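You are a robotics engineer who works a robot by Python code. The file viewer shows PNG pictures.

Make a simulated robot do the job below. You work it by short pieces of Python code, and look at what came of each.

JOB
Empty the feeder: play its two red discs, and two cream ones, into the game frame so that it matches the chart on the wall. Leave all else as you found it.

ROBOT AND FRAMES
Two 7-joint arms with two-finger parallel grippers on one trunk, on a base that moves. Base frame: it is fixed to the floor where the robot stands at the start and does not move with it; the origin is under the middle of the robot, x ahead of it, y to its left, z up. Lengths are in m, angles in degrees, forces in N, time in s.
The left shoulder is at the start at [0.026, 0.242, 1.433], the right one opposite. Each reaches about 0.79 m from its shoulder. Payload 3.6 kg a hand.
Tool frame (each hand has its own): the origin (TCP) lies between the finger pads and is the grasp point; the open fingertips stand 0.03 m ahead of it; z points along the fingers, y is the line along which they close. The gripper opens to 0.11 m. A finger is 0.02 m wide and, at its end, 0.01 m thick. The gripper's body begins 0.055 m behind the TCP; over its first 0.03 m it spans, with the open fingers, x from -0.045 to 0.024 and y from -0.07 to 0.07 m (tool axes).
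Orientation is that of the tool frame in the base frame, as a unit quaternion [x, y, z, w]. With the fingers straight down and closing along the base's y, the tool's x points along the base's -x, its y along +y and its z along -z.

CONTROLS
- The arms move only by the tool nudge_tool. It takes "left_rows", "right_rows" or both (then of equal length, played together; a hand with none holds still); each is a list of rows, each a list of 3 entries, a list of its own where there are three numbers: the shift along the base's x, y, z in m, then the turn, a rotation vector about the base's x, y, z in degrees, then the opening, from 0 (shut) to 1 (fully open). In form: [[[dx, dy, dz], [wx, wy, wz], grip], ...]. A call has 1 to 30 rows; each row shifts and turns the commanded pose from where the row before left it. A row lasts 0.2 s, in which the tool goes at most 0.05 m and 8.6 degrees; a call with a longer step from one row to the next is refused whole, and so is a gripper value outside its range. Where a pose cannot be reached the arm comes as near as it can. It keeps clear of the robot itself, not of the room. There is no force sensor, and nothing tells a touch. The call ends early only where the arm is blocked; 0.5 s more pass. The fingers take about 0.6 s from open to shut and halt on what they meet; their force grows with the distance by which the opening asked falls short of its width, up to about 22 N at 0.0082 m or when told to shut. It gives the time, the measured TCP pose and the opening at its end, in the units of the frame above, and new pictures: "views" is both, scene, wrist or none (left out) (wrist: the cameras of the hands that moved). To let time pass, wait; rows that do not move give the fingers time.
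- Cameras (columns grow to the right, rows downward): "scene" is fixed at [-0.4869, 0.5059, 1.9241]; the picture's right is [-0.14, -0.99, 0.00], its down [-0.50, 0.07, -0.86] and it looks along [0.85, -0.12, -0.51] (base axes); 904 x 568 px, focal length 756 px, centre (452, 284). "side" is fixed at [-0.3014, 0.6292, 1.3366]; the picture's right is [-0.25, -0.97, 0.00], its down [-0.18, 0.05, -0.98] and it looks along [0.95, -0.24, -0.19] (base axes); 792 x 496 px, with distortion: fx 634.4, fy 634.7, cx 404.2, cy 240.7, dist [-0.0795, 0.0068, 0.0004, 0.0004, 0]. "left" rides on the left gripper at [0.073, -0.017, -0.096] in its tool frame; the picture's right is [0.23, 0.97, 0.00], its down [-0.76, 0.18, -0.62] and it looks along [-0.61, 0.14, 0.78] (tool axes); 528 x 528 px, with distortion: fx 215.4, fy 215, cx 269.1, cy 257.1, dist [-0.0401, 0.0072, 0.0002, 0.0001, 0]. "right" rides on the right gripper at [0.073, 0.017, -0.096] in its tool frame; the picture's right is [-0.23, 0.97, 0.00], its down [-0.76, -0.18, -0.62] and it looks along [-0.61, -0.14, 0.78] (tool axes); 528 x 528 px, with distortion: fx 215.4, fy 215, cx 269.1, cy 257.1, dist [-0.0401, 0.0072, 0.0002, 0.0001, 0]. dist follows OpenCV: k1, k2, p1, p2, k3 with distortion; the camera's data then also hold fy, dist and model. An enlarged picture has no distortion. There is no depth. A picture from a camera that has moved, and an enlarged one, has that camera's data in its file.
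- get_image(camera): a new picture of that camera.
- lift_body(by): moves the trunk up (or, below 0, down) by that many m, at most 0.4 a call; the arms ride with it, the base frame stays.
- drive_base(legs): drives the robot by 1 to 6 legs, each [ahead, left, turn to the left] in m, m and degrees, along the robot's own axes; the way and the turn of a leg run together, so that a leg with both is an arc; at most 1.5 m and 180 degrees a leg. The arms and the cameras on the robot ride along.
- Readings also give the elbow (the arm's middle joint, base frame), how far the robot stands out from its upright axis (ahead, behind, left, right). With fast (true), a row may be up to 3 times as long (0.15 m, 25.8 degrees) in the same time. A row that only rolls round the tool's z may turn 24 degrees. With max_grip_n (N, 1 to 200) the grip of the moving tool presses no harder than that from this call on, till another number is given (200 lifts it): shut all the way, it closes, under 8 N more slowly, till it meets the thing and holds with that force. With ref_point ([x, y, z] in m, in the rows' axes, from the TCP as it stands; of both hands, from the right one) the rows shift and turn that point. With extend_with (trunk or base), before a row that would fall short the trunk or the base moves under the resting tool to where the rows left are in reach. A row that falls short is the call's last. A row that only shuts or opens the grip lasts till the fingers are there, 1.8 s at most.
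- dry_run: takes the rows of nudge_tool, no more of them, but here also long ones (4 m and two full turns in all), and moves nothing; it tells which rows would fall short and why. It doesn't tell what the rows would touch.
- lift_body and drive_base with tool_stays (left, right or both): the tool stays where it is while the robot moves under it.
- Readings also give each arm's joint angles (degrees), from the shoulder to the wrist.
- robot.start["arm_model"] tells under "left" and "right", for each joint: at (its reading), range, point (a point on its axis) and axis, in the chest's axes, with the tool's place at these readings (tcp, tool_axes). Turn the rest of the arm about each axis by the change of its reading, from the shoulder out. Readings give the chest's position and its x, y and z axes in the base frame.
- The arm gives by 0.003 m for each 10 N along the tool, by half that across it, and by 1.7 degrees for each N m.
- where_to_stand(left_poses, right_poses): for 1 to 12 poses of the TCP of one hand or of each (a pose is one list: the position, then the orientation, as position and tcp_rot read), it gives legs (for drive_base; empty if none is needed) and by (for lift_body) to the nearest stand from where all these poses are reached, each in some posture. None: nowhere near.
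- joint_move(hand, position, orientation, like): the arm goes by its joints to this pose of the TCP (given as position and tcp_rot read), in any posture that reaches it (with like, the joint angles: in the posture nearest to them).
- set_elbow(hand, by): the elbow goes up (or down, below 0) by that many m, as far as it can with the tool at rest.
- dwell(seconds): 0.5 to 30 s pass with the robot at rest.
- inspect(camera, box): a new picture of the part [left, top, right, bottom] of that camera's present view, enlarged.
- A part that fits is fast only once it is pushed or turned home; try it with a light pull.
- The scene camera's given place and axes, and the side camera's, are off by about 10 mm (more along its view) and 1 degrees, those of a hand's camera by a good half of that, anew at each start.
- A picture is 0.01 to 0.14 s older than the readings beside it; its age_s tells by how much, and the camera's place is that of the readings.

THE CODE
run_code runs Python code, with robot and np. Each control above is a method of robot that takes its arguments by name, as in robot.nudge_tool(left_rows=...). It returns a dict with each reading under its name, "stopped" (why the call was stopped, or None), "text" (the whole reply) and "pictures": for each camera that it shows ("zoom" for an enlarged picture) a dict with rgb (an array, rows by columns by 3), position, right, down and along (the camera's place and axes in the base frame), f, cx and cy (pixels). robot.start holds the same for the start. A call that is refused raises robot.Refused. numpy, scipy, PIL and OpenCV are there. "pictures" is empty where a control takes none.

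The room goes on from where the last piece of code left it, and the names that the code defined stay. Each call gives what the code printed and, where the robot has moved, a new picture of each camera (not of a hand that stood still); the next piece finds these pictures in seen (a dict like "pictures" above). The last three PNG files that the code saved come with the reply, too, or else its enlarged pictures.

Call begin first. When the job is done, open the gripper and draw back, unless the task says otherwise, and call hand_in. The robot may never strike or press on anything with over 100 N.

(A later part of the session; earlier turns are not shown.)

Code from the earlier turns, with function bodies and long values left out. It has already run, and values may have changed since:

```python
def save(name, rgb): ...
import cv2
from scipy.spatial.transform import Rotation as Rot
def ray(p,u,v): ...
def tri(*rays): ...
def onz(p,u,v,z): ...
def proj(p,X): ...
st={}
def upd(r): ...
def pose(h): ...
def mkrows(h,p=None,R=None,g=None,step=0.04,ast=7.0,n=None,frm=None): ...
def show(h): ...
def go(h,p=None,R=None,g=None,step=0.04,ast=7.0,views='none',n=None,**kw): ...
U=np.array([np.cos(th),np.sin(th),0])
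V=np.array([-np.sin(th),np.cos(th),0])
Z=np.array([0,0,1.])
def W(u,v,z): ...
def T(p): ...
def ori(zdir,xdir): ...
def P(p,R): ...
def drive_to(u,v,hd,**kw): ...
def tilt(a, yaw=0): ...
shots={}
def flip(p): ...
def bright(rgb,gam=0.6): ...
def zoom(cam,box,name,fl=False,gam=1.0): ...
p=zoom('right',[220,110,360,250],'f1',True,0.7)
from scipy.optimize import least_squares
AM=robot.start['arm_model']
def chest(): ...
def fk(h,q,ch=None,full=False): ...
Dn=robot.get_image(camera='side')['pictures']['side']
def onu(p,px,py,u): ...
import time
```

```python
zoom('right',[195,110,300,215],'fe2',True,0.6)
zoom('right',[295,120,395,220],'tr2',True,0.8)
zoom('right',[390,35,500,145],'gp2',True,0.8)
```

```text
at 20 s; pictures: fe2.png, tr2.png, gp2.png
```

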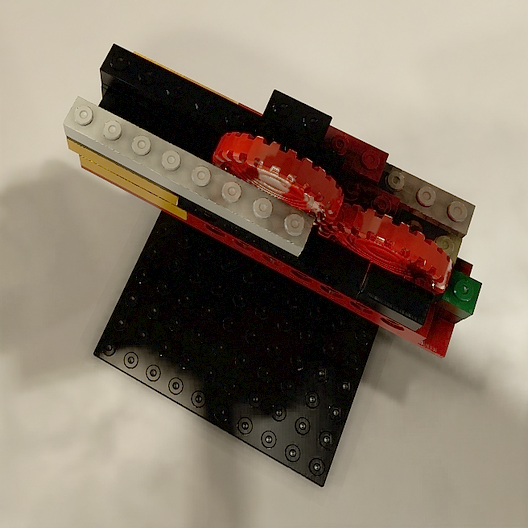

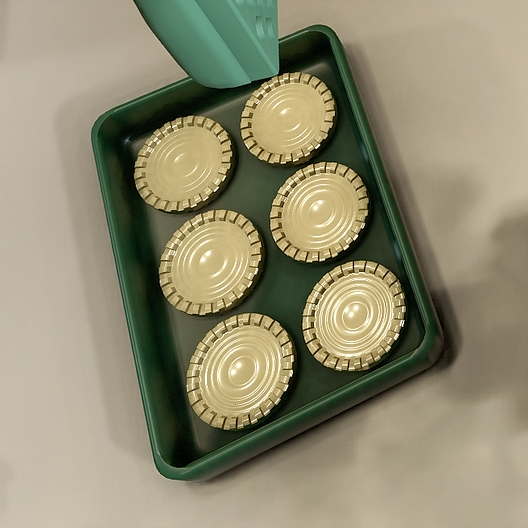

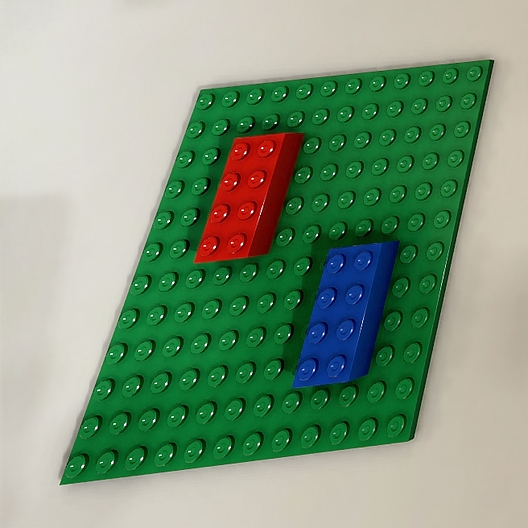

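```python
def rect(p,c,size=0.16,res=0.00025,ax=None,ay=None):
    # top-down rectification about world point c; picture right = ax (U), up = ay (V)
    ax=U if ax is None else ax; ay=V if ay is None else ay
    n=int(round(size/res));g=(np.arange(n)-(n-1)/2)*res
    X=np.array(c)[None,None]+g[None,:,None]*ax-g[:,None,None]*ay
    uv=proj(p,X.reshape(-1,3)).reshape(n,n,2).astype(np.float32)
    return cv2.remap(np.asarray(p['rgb']),uv[...,0],uv[...,1],cv2.INTER_CUBIC)
def grid(im,size,res,stepm=0.01):
    im=im.copy();n=im.shape[0];k=int(size/2/stepm)
    for i in range(-k,k+1):
        x=int(round((n-1)/2+i*stepm/res))
        for j in range(-k,k+1):
            y=int(round((n-1)/2+j*stepm/res));cv2.drawMarker(im,(x,y),(0,255,255) if (i or j) else (255,0,255),cv2.MARKER_CROSS,5,1)
    return im
p=shots['tr2']
for uv in [(185,163),(290,118),(211,262),(320,211),(241,370),(355,315)]: print(T(onz(p,*uv,0.74)))
c=onz(p,265,237,0.74);save('a.png',grid(bright(rect(p,c),0.8),0.16,0.00025))
p=shots['gp2'];G=[onz(p,*uv,0.733) for uv in [(200,89),(490,59),(409,439),(59,485)]]
print([T(g) for g in G],[np.linalg.norm(G[i]-G[i-1]) for i in range(4)])
save('b.png',grid(rect(p,np.mean(G,0)),0.16,0.00025))
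```

```text
[0.6361 0.655  0.74  ]
[0.6717 0.6629 0.74  ]
[0.6445 0.6203 0.74  ]
[0.68   0.6287 0.74  ]
[0.6533 0.5858 0.74  ]
[0.6889 0.5938 0.74  ]
[array([0.4813, 0.5916, 0.733 ]), array([0.5765, 0.5786, 0.733 ]), array([0.5633, 0.483 , 0.733 ]), array([0.468 , 0.4959, 0.733 ])] [np.float64(0.09663874129123154), np.float64(0.09607997107032791), np.float64(0.09649470924397036), np.float64(0.0962098776654883)]
at 20 s; pictures: a.png, b.png
```

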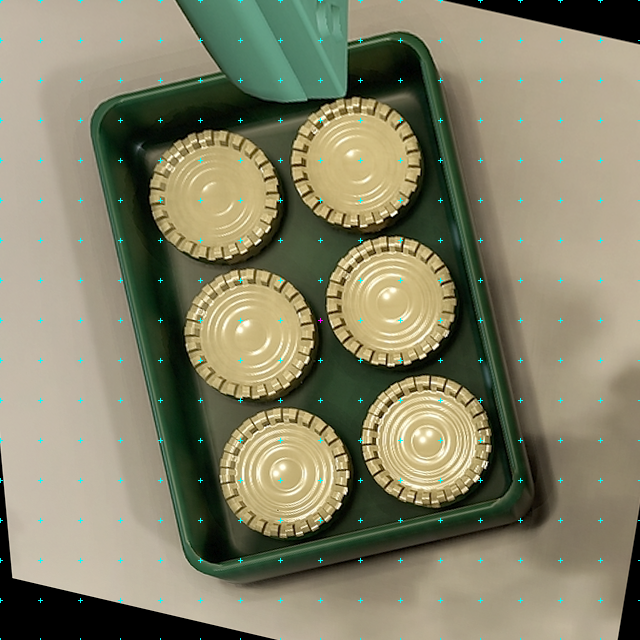

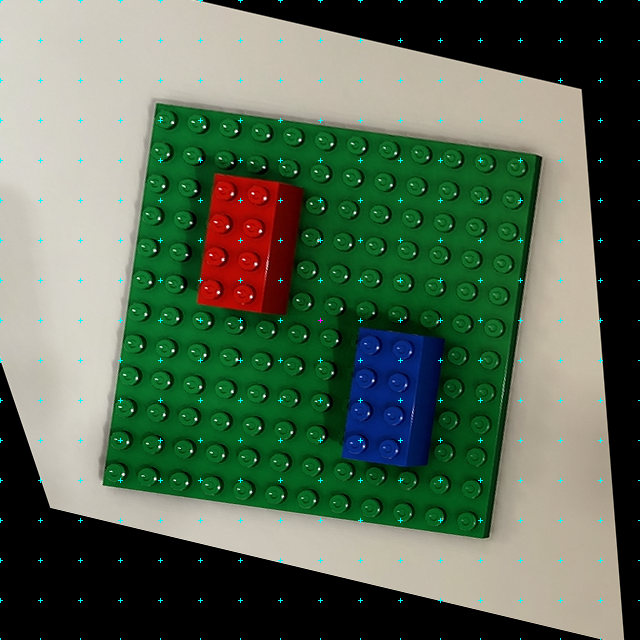

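```python
zoom('side',[440,220,540,300],'sf',False,0.6)
zoom('right',[320,190,420,290],'rf1',False,0.7)
zoom('right',[120,225,220,325],'rf2',False,0.7)
```

```text
at 20 s; pictures: sf.png, rf1.png, rf2.png
```

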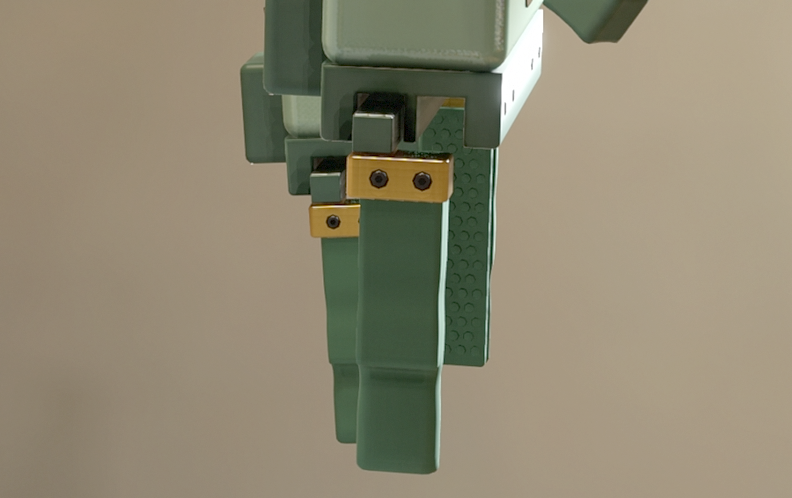

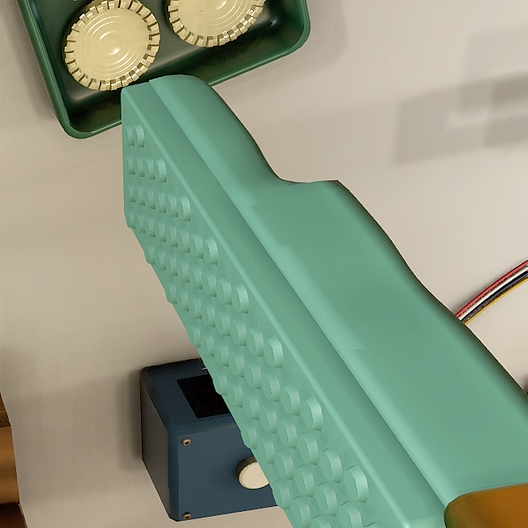

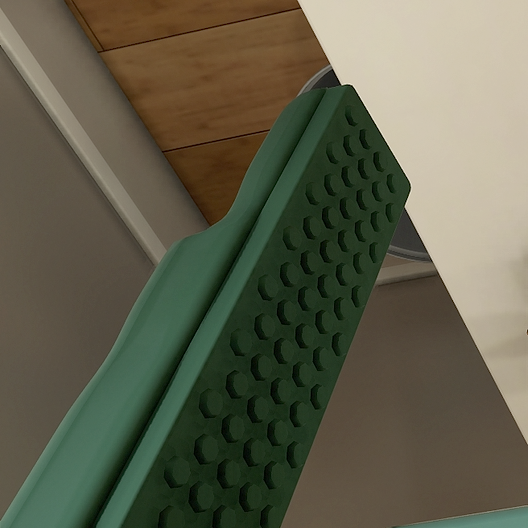

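```python
def ik(h,p,R,q0,ch=None,wm=0.0005):
    rg=np.array(AM[h]['range']);mid=rg.mean(1);hw=(rg[:,1]-rg[:,0])/2;Rm=R.as_matrix()
    def f(q):
        a,B=fk(h,q,ch);return np.r_[(a-p),0.3*Rot.from_matrix(B@Rm.T).as_rotvec(),wm*((q-mid)/hw)**3]
    s=least_squares(f,np.clip(q0,rg[:,0]+1,rg[:,1]-1),bounds=(rg[:,0],rg[:,1]),max_nfev=60,x_scale=30)
    return s.x,np.linalg.norm(s.fun[:6]),np.min(np.minimum(s.x-rg[:,0],rg[:,1]-s.x))
def chest_at(u,v,dz,hd=60):
    c,C=chest();x,y,h=st['robot x, y, heading']
    return W(u,v,1.432+dz),Rot.from_euler('z',hd,degrees=True).as_matrix()
Fd=(U-V)/2**.5
Tx=Rot.from_euler('z',14,degrees=True).apply(V);Ty=Rot.from_euler('z',14,degrees=True).apply(U)
keys={'feed+':(W(0.84,0.56,0.88),ori(-Z,Fd)),'feed-':(W(0.84,0.56,0.88),ori(-Z,-Fd)),
'drop+':(W(0.88,0.852,0.96),ori(-Z,U)),'drop-':(W(0.88,0.852,0.96),ori(-Z,-U)),
'hor up':(W(0.87,0.825,0.925),ori(V,Z)),'hor dn':(W(0.87,0.825,0.925),ori(V,-Z)),
'tray a':(W(0.66,0.6,0.765),ori(-Z,-Tx+Ty)),'tray b':(W(0.66,0.6,0.765),ori(-Z,-Tx-Ty))}
t0=time.time()
for (u,v,dz) in [(0.62,0.26,-0.2)]:
  ch=chest_at(u,v,dz)
  for k,(p,R) in keys.items():
    for q0 in ([40,20,-40,80,20,-100,20],[40,20,-40,80,-140,100,-140],[40,20,-40,80,140,100,140]):
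        q,e,m=ik('right',p,R,np.array(q0,float),ch)
        print(k,np.round(q),round(e,4),round(m),T(fk('right',q,ch,True)[2][3]))
print(time.time()-t0)
```

```text
feed+ [  22.   45.  -45.  126.   96. -130.   59.] 0.0 18 [1.0678 0.3878 1.0226]
feed+ [  92.   48. -128.  126. -132.   71. -161.] 0.0 11 [1.0797 0.5043 1.2224]
feed+ [  9.  30. -25. 126. 145. 159. 107.] 0.0 5 [1.0051 0.3481 0.9623]
feed- [  -1.  -23.   11.  126.   38. -152.  172.] 0.0278 0 [0.7447 0.303  0.9425]
feed- [  64.   55.  -94.  126. -146.   94.    1.] 0.0 18 [1.1017 0.459  1.141 ]
feed- [ 22. -23.  46. 118.  72. 164. 172.] 0.1429 0 [0.7588 0.4103 0.9667]
drop+ [  71.   20.  -59.   44.   98. -114.  -35.] 0.0 42 [0.9447 0.57   1.149 ]
drop+ [ 108.   27. -147.   98. -132.   35. -172.] 0.1878 0 [0.9893 0.5588 1.2948]
drop+ [ 61.  -0.   6.  44. 126. 132.  38.] 0.0 23 [0.8629 0.5665 1.1064]
drop- [  66.  -12.   42.   44.   -1. -122.  115.] 0.0 11 [0.8136 0.5712 1.1282]
drop- [  84.   23.  -96.   44. -117.   96.  -98.] 0.0 42 [0.9551 0.5766 1.1978]
drop- [ 55. -11.  25.  68.  77. 164. 172.] 0.0651 0 [0.8146 0.5481 1.0779]
hor up [ 37.  42. -71.  89. -40. -58. -49.] 0.0 55 [1.049  0.4368 1.0365]
hor up [ 16.  29. -36.  89. -55. -35. -73.] 0.0 52 [0.9999 0.3803 0.9698]
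hor up [ 18.  31. -39.  89. 107.  38.  90.] 0.0 54 [1.0076 0.3856 0.9761]
hor dn [ 10.  19. -20.  89. -58. -22.  89.] 0.0 42 [0.9517 0.3579 0.9426]
hor dn [  10.   16.  -10.   81. -164.   -6. -172.] 0.0532 0 [0.9409 0.3582 0.9395]
hor dn [  8. -12.   6.  93. 164.  16. 172.] 0.0502 0 [0.8023 0.349  0.9325]
tray a [  30.   12.  -63.   89.   69. -113.   38.] 0.0 35 [0.9034 0.444  0.9689]
tray a [  77.    7. -129.   89. -122.   59. -163.] 0.0 9 [0.8782 0.5798 1.1441]
tray a [  9.  -6. -31.  89. 136. 125. 109.] 0.0 17 [0.8123 0.3549 0.9322]
tray b [  16.    2.  -43.   89.   55. -123.  117.] 0.0 25 [0.8545 0.3864 0.9378]
tray b [  62.   15. -107.   89. -141.   79.  -87.] 0.0 23 [0.9158 0.5479 1.0799]
tray b [  3. -23. -11.  93. 114. 127. 172.] 0.0301 0 [0.7346 0.3217 0.9489]
8.291527509689331
at 20 s; pictures: none, as the robot has not moved
```

```python
r=go('left',W(0.36,0.50,1.10));show('left')
r=go('right',W(0.88,0.52,1.12),tilt(10));show('right')
p,R=W(0.88,0.52,1.12),tilt(10)
q,e,m=ik('right',p,R,np.array([40,40,-60,115,60,-120,60.]));print(q,e,m)
try:
    r=upd(robot.joint_move(hand='right',position=p.tolist(),orientation=R.as_quat().tolist(),like=q.tolist()));print(r['text'])
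except robot.Refused as ex: print(ex)
```

```text
left p [0.5645 0.2534 1.0995] axes x [-0.4937 -0.8696  0.002 ] z [ 0.002  -0.0035 -1.    ] open 0.11 q [30.9, 58.8, -46.3, 119.9, 98.7, -114.2, 86.5] elbow [0.2896, 0.1702, 1.2836]
right p [1.0243 0.0108 1.1228] axes x [-0.4942 -0.8516 -0.175 ] z [ 0.0875  0.1516 -0.9846] open 0.1102 q [82.0, 54.6, -105.7, 126.6, -143.7, 86.5, -126.7] elbow [1.1826, -0.2301, 1.3932]
[  41.2205   50.7541  -57.8407  126.4174   90.8502 -116.7127  102.9353] 3.552146063370845e-06 17.582593142007426
t: 27.9
left_position: [0.5647, 0.2536, 1.0992]
left_tcp_rot: [-0.504, 0.864, 0.0, 0.0]
left_opening: 0.11
left_joint angles: [31.0, 58.7, -46.4, 119.7, 98.8, -114.3, 86.5]
left_elbow: [0.284, 0.1718, 1.2888]
right_position: [1.0229, 0.0114, 1.1191]
right_tcp_rot: [-0.497, 0.863, 0.044, 0.073]
right_opening: 0.1102
right_joint angles: [43.2, 51.7, -60.7, 126.2, 90.1, -113.9, 102.4]
right_elbow: [1.1523, -0.2655, 1.2844]
trunk travel left (down, up): [-0.546, 0.217]
robot x, y, heading: [0.6541, -0.1889, 60.6]
stands out: [0.396, 0.324, 0.574, 0.543]
chest position: [0.6586, -0.1865, 1.433]
chest axes: [[0.4926, 0.8701, -0.0159], [-0.8702, 0.4927, 0.0], [0.0079, 0.0139, 0.9999]]
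at 28 s; pictures: scene, right, left, side
```

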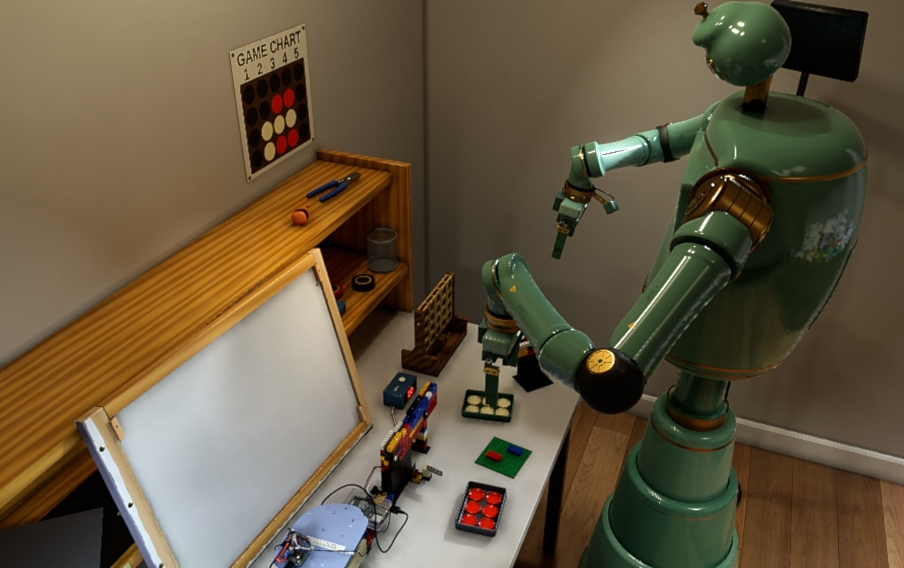

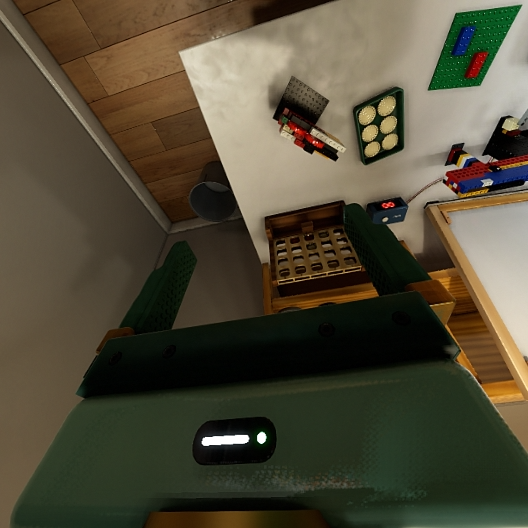

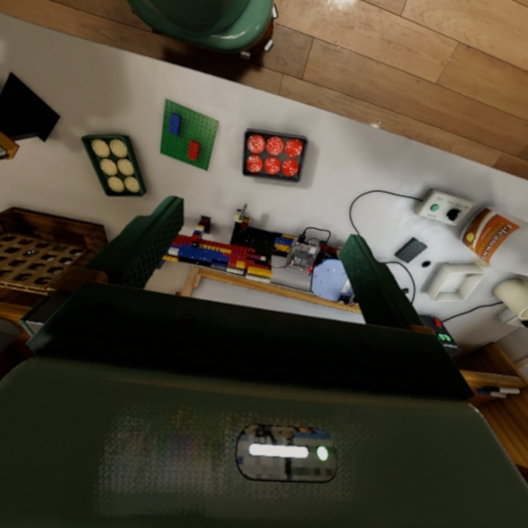

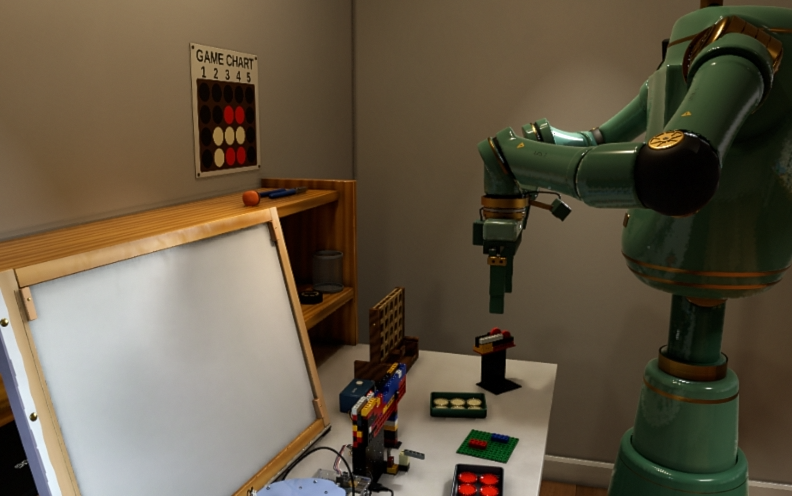

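```python
pl=seen['left']
for uv,z in [((270,45),0.05),((240,52),0.15),((130,0),0.15),((274,10),0.15)]: print(uv,T(onz(pl,*uv,z)))
r=drive_to(0.62,0.245,60.6);show('right');show('left')
r=go('left',W(0.28,0.50,1.0));show('left')
r=go('right',W(0.82,0.62,1.04));show('right')
r=upd(robot.lift_body(by=-0.17,tool_stays='both'));print(r['text'])
```

```text
(270, 45) [0.4071 0.2896 0.05  ]
(240, 52) [0.505  0.3453 0.15  ]
(130, 0) [0.8755 0.2999 0.15  ]
(274, 10) [0.4124 0.2148 0.15  ]
base [0.6231 0.242  0.    ] 60.3 None [0.395, 0.303, 0.573, 0.544]
right p [1.0284 0.1011 1.1191] axes x [-0.4949 -0.852  -0.1709] z [ 0.0813  0.1504 -0.9853] open 0.1102 q [43.2, 51.7, -60.7, 126.1, 90.1, -113.9, 102.3] elbow [1.1575, -0.1755, 1.2853]
left p [0.5714 0.3451 1.0998] axes x [-0.4922 -0.8705 -0.    ] z [ 0.  0. -1.] open 0.11 q [31.0, 58.7, -46.4, 119.7, 98.8, -114.3, 86.5] elbow [0.2916, 0.2621, 1.2884]
left p [0.4921 0.2948 0.9982] axes x [-0.4937 -0.8696 -0.    ] z [ 0.  0. -1.] open 0.11 q [7.0, 67.2, -45.3, 119.8, 74.1, -85.4, 71.8] elbow [0.2373, 0.2109, 1.2962]
right p [1.0201 0.1255 1.0407] axes x [-0.4951 -0.8524 -0.1682] z [ 0.0806  0.1477 -0.9857] open 0.1102 q [36.2, 44.1, -62.9, 113.6, 74.8, -103.7, 93.1] elbow [1.1316, -0.165, 1.2454]
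t: 35.0
left_position: [0.4933, 0.295, 0.9987]
left_tcp_rot: [-0.504, 0.864, 0.0, -0.001]
left_opening: 0.11
left_joint angles: [21.1, 90.6, -35.9, 143.8, 102.1, -93.3, 83.1]
left_elbow: [0.217, 0.2398, 1.2592]
right_position: [1.0202, 0.1259, 1.0411]
right_tcp_rot: [-0.497, 0.863, 0.043, 0.074]
right_opening: 0.1102
right_joint angles: [63.7, 50.7, -62.3, 132.8, 113.2, -127.8, 119.6]
right_elbow: [1.1888, -0.1192, 1.1609]
trunk travel left (down, up): [-0.376, 0.387]
robot x, y, heading: [0.6605, -0.1022, 60.3]
stands out: [0.408, 0.303, 0.62, 0.539]
chest position: [0.6757, -0.0721, 1.2637]
chest axes: [[0.4908, 0.8669, -0.087], [-0.8702, 0.4927, -0.0001], [0.0428, 0.0757, 0.9962]]
at 35 s; pictures: scene, right, left, side
```

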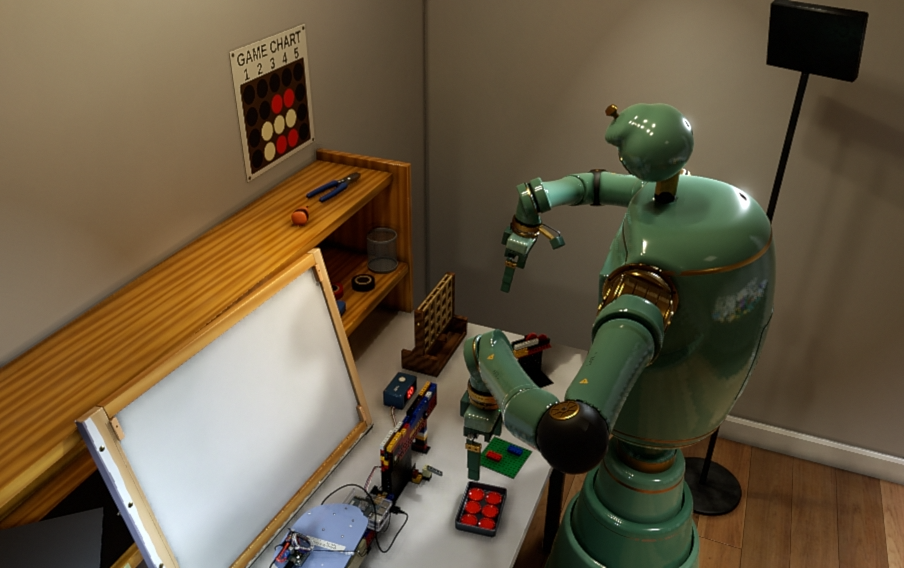

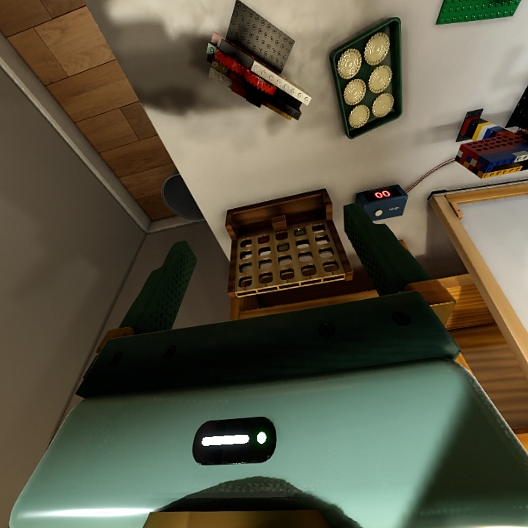

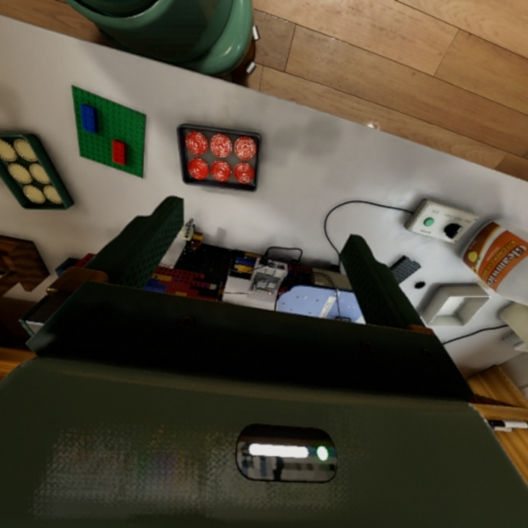

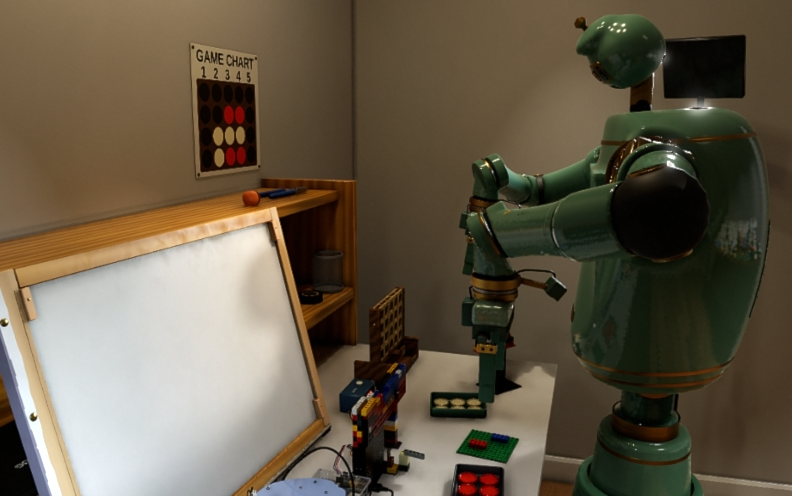

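```python
r=go('left',W(0.14,0.42,0.93));show('left')
r=go('left',W(0.14,0.33,0.85));show('left')
def zoomat(cam,X,half,name,full=None,gam=1.0,fl=None,sv=False):
    full=full or robot.get_image(camera=cam)['pictures'][cam]
    H,Wd=full['rgb'].shape[:2]
    if (np.array(X)-full['position'])@full['along']<0.02: return None
    u,v=proj(full,X)[0]
    if not(0<u<Wd and 0<v<H): return None
    hx=half*Wd/H
    l=int(round(np.clip(u-hx,0,Wd-2*hx)));t=int(round(np.clip(v-half,0,H-2*half)))
    r=robot.inspect(camera=cam,box=[l,t,int(l+2*hx),int(t+2*half)]);p=r['pictures']['zoom']
    p['cam']=cam
    if cam in('left','right'):
        p['tool']=pose(cam)
        if fl is None: fl=bool(p['down'][2]>0)
        p['fl']=fl
        if fl: p=flip(p)
    shots[name]=p
    if sv: save(name+'.png',bright(p['rgb'],gam))
    return p
tg={'tray':W(0.662,0.625,0.74),'gp':W(0.522,0.537,0.733),'feed':W(0.82,0.575,0.86),'frame':W(0.865,0.852,0.89)}
cal=[]
def calview(p,R,half={'tray':60,'gp':55,'feed':65,'frame':90}):
    r=go('right',p,R)
    if 'out of reach' in r['text']: print(r['text'])
    upd(robot.dwell(seconds=0.5))
    full=robot.get_image(camera='right')['pictures']['right'];full['tool']=pose('right');i=len(cal);d={'full':full}
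    for k,X in tg.items():
        z=zoomat('right',X,half[k],f'c{i}{k}',full,fl=False)
        if z is not None: d[k]=z
    cal.append(d);print(i,T(pose('right')[0]),list(d),st['right_joint angles'],T(st['right_elbow']))
calview(W(0.66,0.62,1.0),tilt(0))
calview(W(0.62,0.60,0.98),tilt(-5,45))
calview(W(0.66,0.60,0.98),tilt(-5,85))
calview(W(0.68,0.60,0.98),tilt(15,70))
calview(W(0.62,0.60,0.98),tilt(0,-35))
```

```text
left p [0.3319 0.2914 0.9317] axes x [-0.4937 -0.8696 -0.    ] z [ 0.  0. -1.] open 0.11 q [16.9, 114.8, -69.2, 130.6, 80.2, -37.9, 42.5] elbow [0.2127, 0.2001, 1.3706]
left p [0.2868 0.2164 0.8475] axes x [-0.4937 -0.8696 -0.0025] z [ 0.0045  0.0003 -1.    ] open 0.11 q [23.4, 105.3, -96.9, 124.6, 38.2, -26.4, 65.4] elbow [0.1984, 0.2008, 1.3139]
0 [0.6601 0.6175 1.0017] ['full', 'tray', 'gp', 'feed', 'frame'] [69.2, 20.0, -75.2, 111.7, 116.2, -130.0, 133.5] [0.9391 0.5745 1.1362]
1 [0.6199 0.6019 0.978 ] ['full', 'tray', 'gp', 'feed'] [64.1, 10.3, -74.5, 104.2, 118.8, -139.4, 96.0] [0.8889 0.571  1.105 ]
2 [0.6587 0.602  0.982 ] ['full', 'tray', 'gp'] [65.5, 17.1, -76.3, 111.5, 118.3, -139.2, 56.7] [0.9248 0.5711 1.1166]
3 [0.6801 0.5996 0.978 ] ['full', 'tray', 'gp'] [46.9, 27.6, -58.6, 125.1, 97.1, -124.8, 50.9] [0.9862 0.5004 1.0563]
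4 [0.6227 0.6012 0.9817] ['full', 'tray', 'gp', 'feed', 'frame'] [69.3, 14.0, -80.7, 109.2, 110.3, -124.6, 170.1] [0.9065 0.5794 1.1323]
at 50 s; pictures: scene, right, left, side, 077_zoom.png, 078_zoom.png, 079_zoom.png
```

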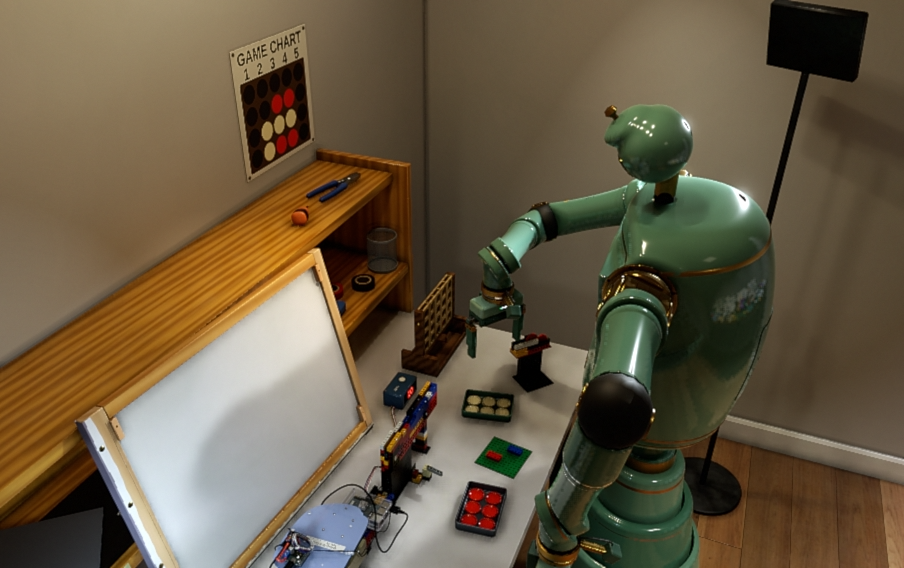

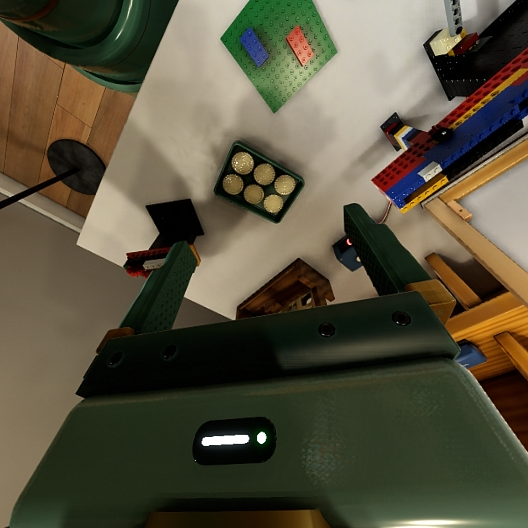

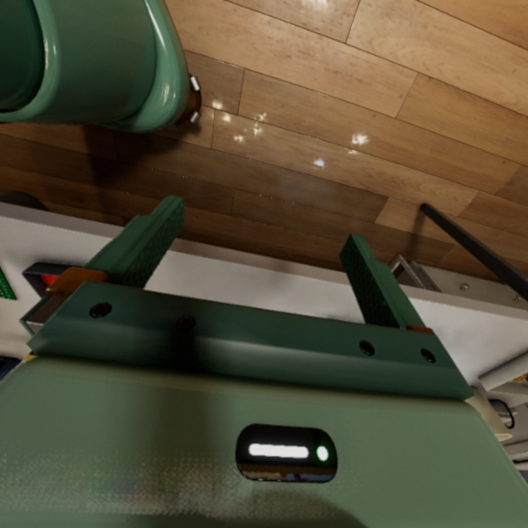

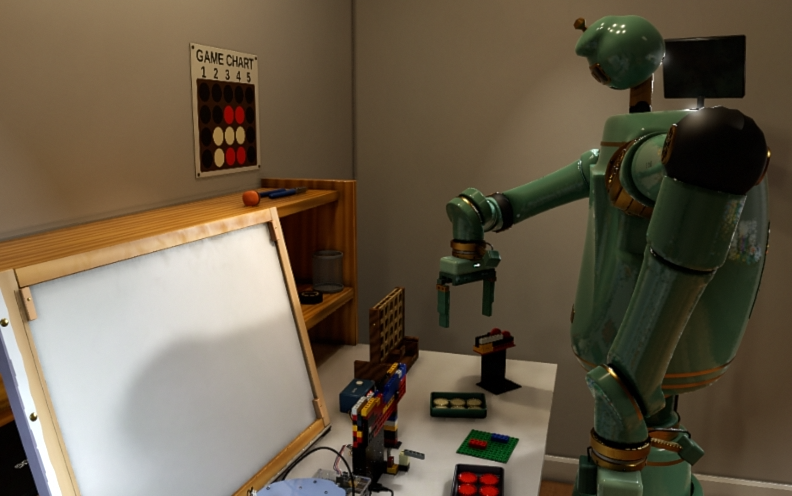

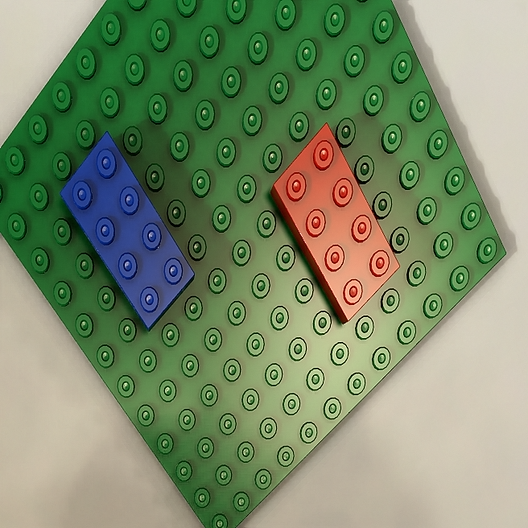

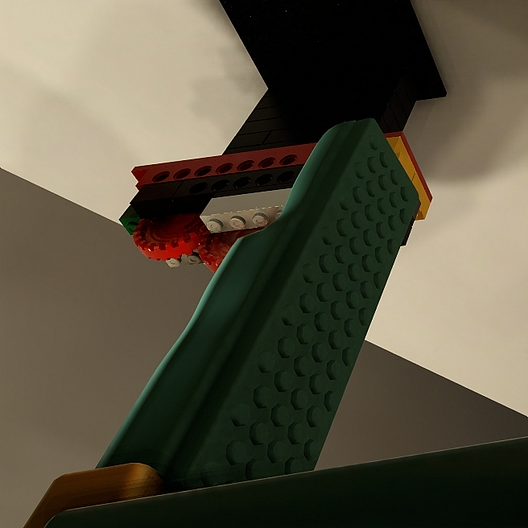

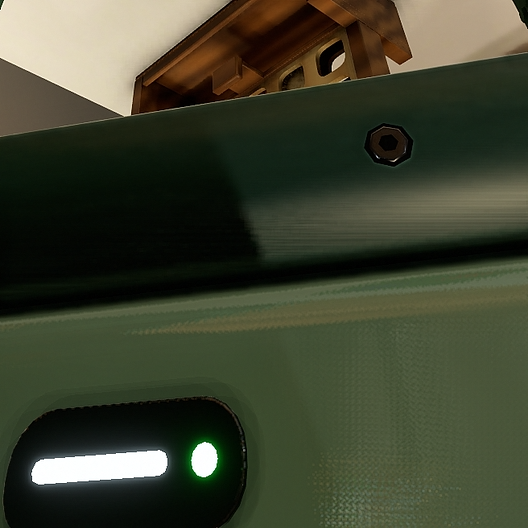

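```python
tg={'tray':W(0.662,0.625,0.74),'gp':W(0.522,0.537,0.733)}
H={'tray':75,'gp':65}
calview(W(0.64,0.66,0.97),tilt(-20,0),H)
calview(W(0.66,0.64,0.88),tilt(-5,25),H)
calview(W(0.66,0.60,0.88),tilt(10,50),H)
calview(W(0.70,0.60,0.95),tilt(35,75),H)
calview(W(0.62,0.62,0.96),Rot.from_rotvec(np.radians(25)*V)*tilt(0,10),H)
calview(W(0.66,0.62,0.96),Rot.from_rotvec(np.radians(-20)*V)*tilt(0,10),H)
calview(W(0.68,0.62,0.95),tilt(0,30),H)
def montage(ims,cols=4):
    h,w=ims[0].shape[:2];rows=(len(ims)+cols-1)//cols;M=np.zeros((rows*h,cols*w,3),np.uint8)
    for i,im in enumerate(ims): M[i//cols*h:(i//cols+1)*h,i%cols*w:(i%cols+1)*w]=im
    return M
save('a.png',montage([rect(c['tray'],tg['tray'],0.15,0.0005) for c in cal if 'tray' in c]))
save('b.png',montage([rect(c['gp'],tg['gp'],0.15,0.0005) for c in cal if 'gp' in c]))
```

```text
5 [0.6382 0.6572 0.9686] ['full', 'tray', 'gp'] [66.3, 9.9, -70.0, 81.3, 129.0, -135.5, 119.5] [0.8851 0.5793 1.1196]
6 [0.6603 0.6402 0.8781] ['full', 'tray', 'gp'] [46.7, 12.7, -64.0, 92.9, 94.1, -131.5, 88.4] [0.9009 0.5128 1.0406]
7 [0.6593 0.6017 0.8822] ['full', 'tray', 'gp'] [36.6, 20.4, -63.0, 111.9, 75.0, -118.6, 60.1] [0.9463 0.4662 1.0063]
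8 [0.6995 0.5984 0.9491] ['full', 'tray', 'gp'] [28.8, 39.1, -47.2, 127.4, 79.7, -88.1, 13.2] [1.0429 0.4205 1.0362]
9 [0.6218 0.6218 0.9619] ['full', 'tray', 'gp'] [44.9, 21.0, -57.0, 112.7, 91.2, -108.0, 95.6] [0.95   0.5054 1.0416]
10 [0.6599 0.6193 0.9598] ['full', 'tray', 'gp'] [75.8, 9.4, -91.7, 98.7, 123.4, -138.6, 133.0] [0.8817 0.5943 1.1559]
11 [0.6798 0.6187 0.9493] ['full', 'tray', 'gp'] [54.8, 21.4, -68.1, 110.7, 106.1, -134.5, 97.5] [0.9496 0.5367 1.0724]
at 65 s; pictures: scene, right, side, a.png, b.png
```

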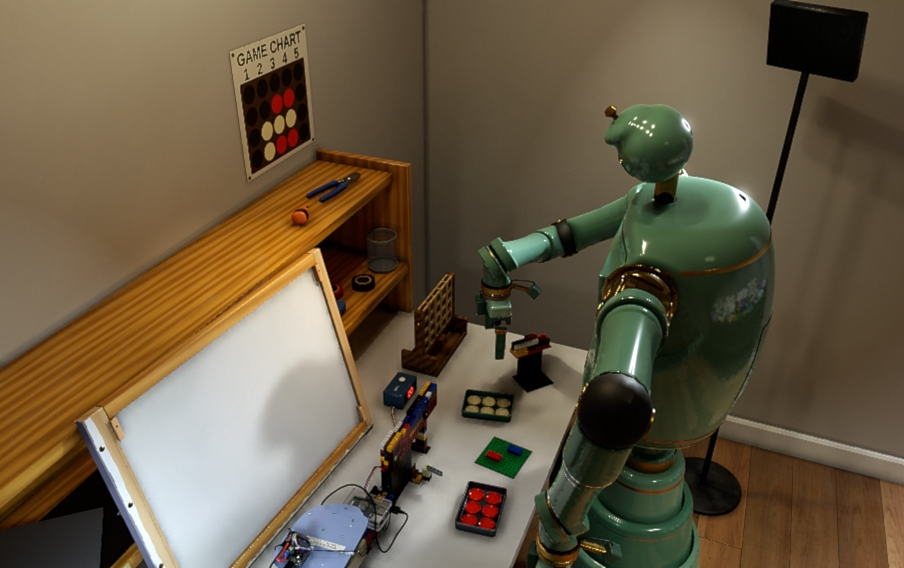

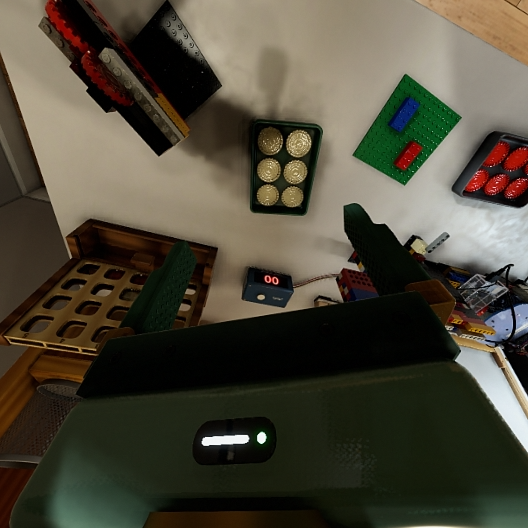

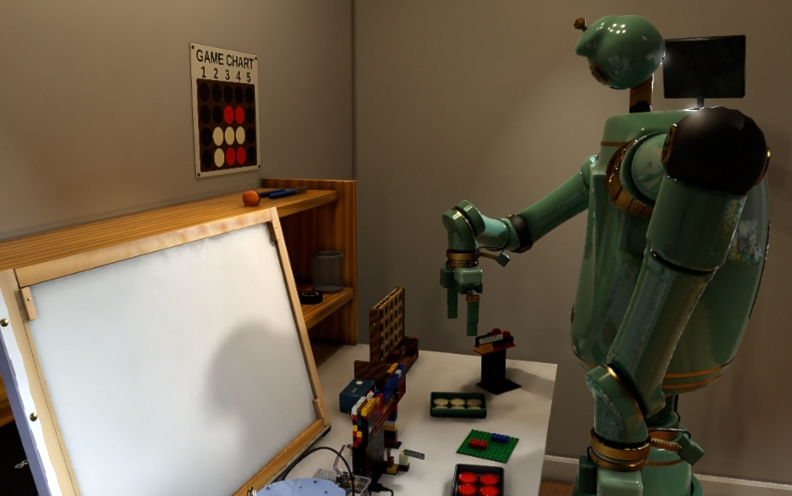

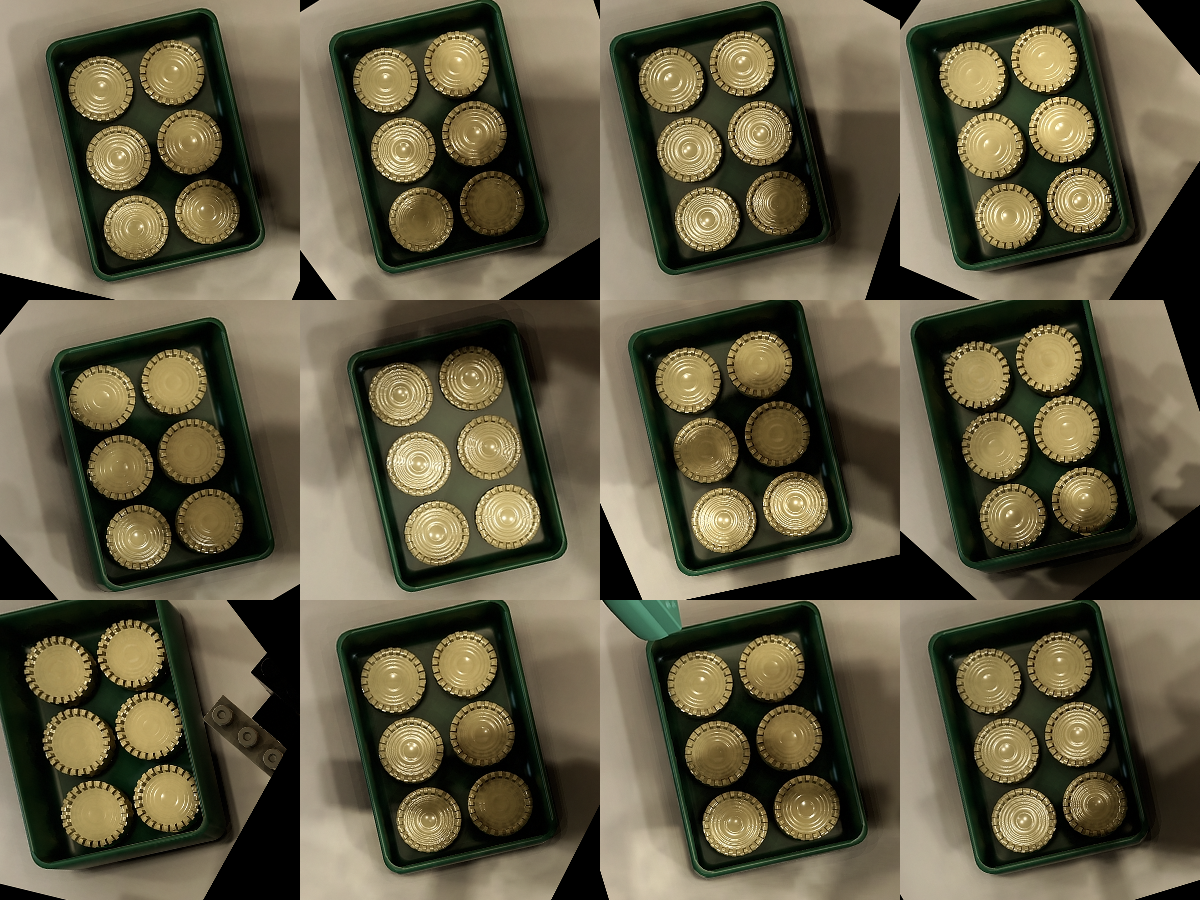

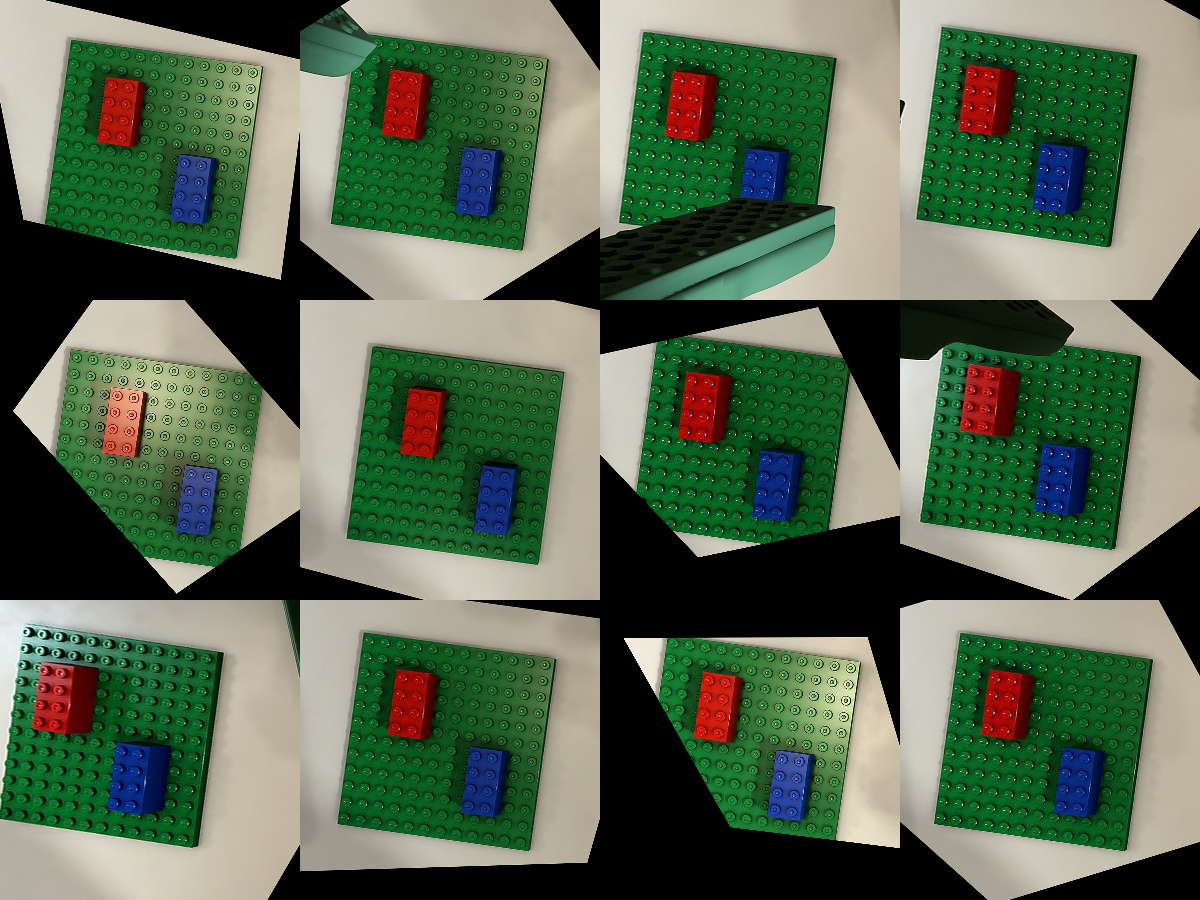

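```python
def corr(p,x):
    # apply hand-eye correction x (3 shift, 3 rotvec; tool frame) to picture p
    tp,tR=p['tool'];M=tR.as_matrix();dR=M@Rot.from_rotvec(x[3:6]).as_matrix()@M.T
    q=dict(p);q['position']=np.array(p['position'])+M@x[:3]
    for k in('right','down','along'): q[k]=dR@np.array(p[k])
    return q
def px2w(c,n,res,px,py): return np.array(c)+(px-(n-1)/2)*res*U-(py-(n-1)/2)*res*V
def fitcirc(g,cx,cy,r0,dr=8):
    for it in range(3):
        an=np.linspace(0,2*np.pi,120,endpoint=False);rs=np.arange(r0-dr,r0+dr,0.25)
        xs=(cx+np.outer(np.cos(an),rs)).astype(np.float32);ys=(cy+np.outer(np.sin(an),rs)).astype(np.float32)
        pr=cv2.remap(g,xs,ys,cv2.INTER_LINEAR);d=pr[:,:-4]-pr[:,4:];k=d.argmax(1);rr=rs[k+2]
        X=cx+rr*np.cos(an);Y=cy+rr*np.sin(an)
        s=least_squares(lambda a:np.hypot(X-a[0],Y-a[1])-a[2],[cx,cy,r0],loss='cauchy',f_scale=0.7);cx,cy,r0=s.x;dr=5
    return cx,cy,r0,np.median(abs(s.fun))
def find_discs(p,c,nd=6,size=0.17,res=0.00025,r0=0.0163):
    im=rect(p,c,size,res);n=im.shape[0];g=cv2.GaussianBlur(np.sqrt(im[...,0].astype(np.float32)),(0,0),0.8)
    R=r0/res;k=int(R+8);yy,xx=np.mgrid[-k:k+1,-k:k+1];rr=np.hypot(xx,yy)
    a=((rr>R-10)&(rr<R-1)).astype(np.float32);b=((rr>R+1)&(rr<R+7)).astype(np.float32);K=a/a.sum()-b/b.sum()
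    sc=cv2.filter2D(g,-1,K);out=[]
    for i in range(nd):
        y,x=np.unravel_index(sc.argmax(),sc.shape);cv2.circle(sc,(int(x),int(y)),int(R*1.7),-99,-1)
        cx,cy,r,e=fitcirc(g,x,y,R);out.append((px2w(c,n,res,cx,cy),r*res,e*res))
    return out
obs=[]
ref=np.array([[0.6361,0.655],[0.6717,0.6629],[0.6445,0.6203],[0.68,0.6287],[0.6533,0.5858],[0.6889,0.5938]]);ref0=ref-ref.mean(0)
for i,c in enumerate(cal):
    ds=find_discs(c['tray'],tg['tray']);Pd=np.array([T(d[0])[:2] for d in ds]);Pc=Pd-Pd.mean(0)
    for d,pc in zip(ds,Pc):
        j=np.linalg.norm(ref0-pc,axis=1).argmin();obs.append((c['tray'],j,proj(c['tray'],d[0])[0],i))
    print(i,np.round([d[1]*1000 for d in ds],1),np.round([d[2]*1000 for d in ds],2))
def ba(obs,X0,x0=np.zeros(6)):
    def f(a):
        X=a[6:].reshape(-1,3);out=[];cache={}
        for p,j,uv,i in obs:
            if id(p) not in cache: cache[id(p)]=corr(p,a[:6])
            q=cache[id(p)];out+=list((proj(q,X[j])[0]-uv)/p['f']*np.linalg.norm(X[j]-q['position'])*1000)
        return np.r_[out,a[:3]/0.01*0.3,a[3:6]/0.02*0.3]
    s=least_squares(f,np.r_[x0,np.ravel(X0)],x_scale=0.001,loss='soft_l1',f_scale=0.7)
    return s
X0=np.array([W(*r,0.74) for r in ref]);s=ba(obs,X0);HE=s.x[:6]
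print(HE[:3]*1000,np.degrees(HE[3:]),np.sqrt(np.mean(s.fun[:-6]**2)));print(np.array([T(x) for x in s.x[6:].reshape(-1,3)]))
print(np.round(s.fun[:-6].reshape(-1,6,2).mean(1),2))
print(np.sqrt(np.diag(np.linalg.inv(s.jac.T@s.jac)))[:9]*0.5*1000)
```

```text
0 [16.2 16.2 16.2 16.2 16.2 16.2] [0.06 0.07 0.06 0.07 0.07 0.1 ]
1 [16.2 16.3 16.2 16.2 16.3 16.2] [0.06 0.07 0.12 0.06 0.07 0.12]
2 [16.2 16.2 16.1 16.2 16.2 16.2] [0.11 0.08 0.07 0.07 0.06 0.07]
3 [16.4 16.3 16.5 16.4 16.3 16.4] [0.12 0.11 0.13 0.13 0.12 0.15]
4 [16.3 16.3 16.3 16.4 16.3 16.3] [0.07 0.07 0.13 0.12 0.12 0.13]
5 [16.2 16.  16.1 16.1 16.1 16. ] [0.11 0.09 0.06 0.06 0.07 0.12]
6 [16.3 16.4 16.3 16.3 16.3 16.2] [0.12 0.07 0.12 0.06 0.06 0.06]
7 [16.6 16.5 16.4 16.6 16.5 16.5] [0.12 0.18 0.13 0.15 0.12 0.14]
8 [16.7 16.6 16.8 16.7 16.7 16.8] [0.18 0.16 0.19 0.18 0.24 0.23]
9 [16.2 16.3 16.2 16.3 16.3 16.3] [0.11 0.06 0.06 0.11 0.07 0.07]
10 [16.4 16.3 16.5 16.3 16.4 16.4] [0.09 0.06 0.12 0.07 0.12 0.12]
11 [16.2 16.3 16.2 16.2 16.3 16.3] [0.07 0.07 0.12 0.07 0.11 0.07]
[10.003   3.3886 -2.9041] [-1.0295 -0.9698  0.5694] 0.640638428230345
[[0.6287 0.6499 0.7505]
 [0.6639 0.6574 0.7503]
 [0.6371 0.6155 0.7502]
 [0.6722 0.623  0.7502]
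 [0.6454 0.5811 0.7501]
 [0.6805 0.5886 0.75  ]]
[[ 0.12 -0.18]
 [-1.43  0.46]
 [ 0.4  -0.59]
 [ 0.08  0.79]
 [-0.79  0.19]
 [ 1.13  0.08]
 [-0.08 -0.37]
 [ 0.07  1.66]
 [-0.03 -0.94]
 [ 0.42 -0.36]
 [-0.08 -0.15]
 [-0.25  0.26]]
[0.6479 0.5435 0.4268 1.5666 1.7762 1.1493 0.2112 0.3214 0.898 ]
at 65 s; pictures: none, as the robot has not moved
```

```python
base=None
for i in range(10):
    d=0.005 if i%2==0 else -0.005
    r=upd(robot.nudge_tool(right_rows=[[(d*U).tolist(),[0,0,0],1],[[0,0,0],[0,0,0],1]],views='none'))
    z=robot.inspect(camera='right',box=[225,110,345,230])['pictures']['zoom'];z['tool']=pose('right')
    if base is None: base=z
    zz=dict(base);zz['rgb']=z['rgb']
    ds=find_discs(corr(zz,HE),W(0.655,0.62,0.75));m=T(np.mean([a[0] for a in ds],0))
    tp,tR=pose('right')
    print(np.round(T(tp)*1000,1),np.round((tR*tilt(0,30).inv()).as_rotvec(degrees=True),2),np.round(m[:2]*1000,2),np.round(T(fk('right',st['right_joint angles'])[0])*1000,1),np.round(tR.inv().apply(z['position']-tp)*1000,1))
```

```text
[684.6 619.1 948.9] [-0.08  0.08  0.08] [653.28 619.85] [683.8 618.4 948. ] [ 72.3  17.9 -95.4]
[679.7 618.7 949.2] [-0.08  0.08  0.  ] [657.87 619.47] [678.3 618.5 949.2] [ 71.3  16.2 -95.9]
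[683.8 620.2 949. ] [-0.08  0.08  0.08] [653.45 619.9 ] [683.  617.8 948.5] [ 73.7  17.7 -95.2]
[680.4 618.6 947.3] [-0.08  0.08  0.  ] [657.79 619.81] [678.2 617.9 947.5] [ 71.4  17.6 -96. ]
[684.4 619.5 949.2] [-0.08  0.08  0.08] [653.63 619.59] [683.  618.  948.5] [ 72.6  18.2 -96.4]
[681.1 618.1 947.9] [-0.08  0.08  0.  ] [657.81 620.  ] [678.3 617.5 947.9] [ 70.3  18.9 -96. ]
[685.6 618.7 947.7] [-0.08  0.08  0.08] [652.79 619.83] [683.5 618.2 948.5] [ 71.2  17.7 -97.2]
[679.2 619.5 948.3] [-0.08  0.08  0.  ] [657.92 620.14] [678.8 617.9 948.8] [ 72.9  17.1 -95.1]
[685.3 618.4 948.8] [-0.08  0.08  0.08] [652.97 619.8 ] [683.9 618.3 949.4] [ 72.5  17.  -96.4]
[680.4 619.1 950.1] [-0.08  0.08  0.  ] [657.36 619.6 ] [679.4 617.8 949.5] [ 72.6  17.9 -94.9]
at 72 s; pictures: scene, side, 132_zoom.png, 134_zoom.png, 136_zoom.png
```

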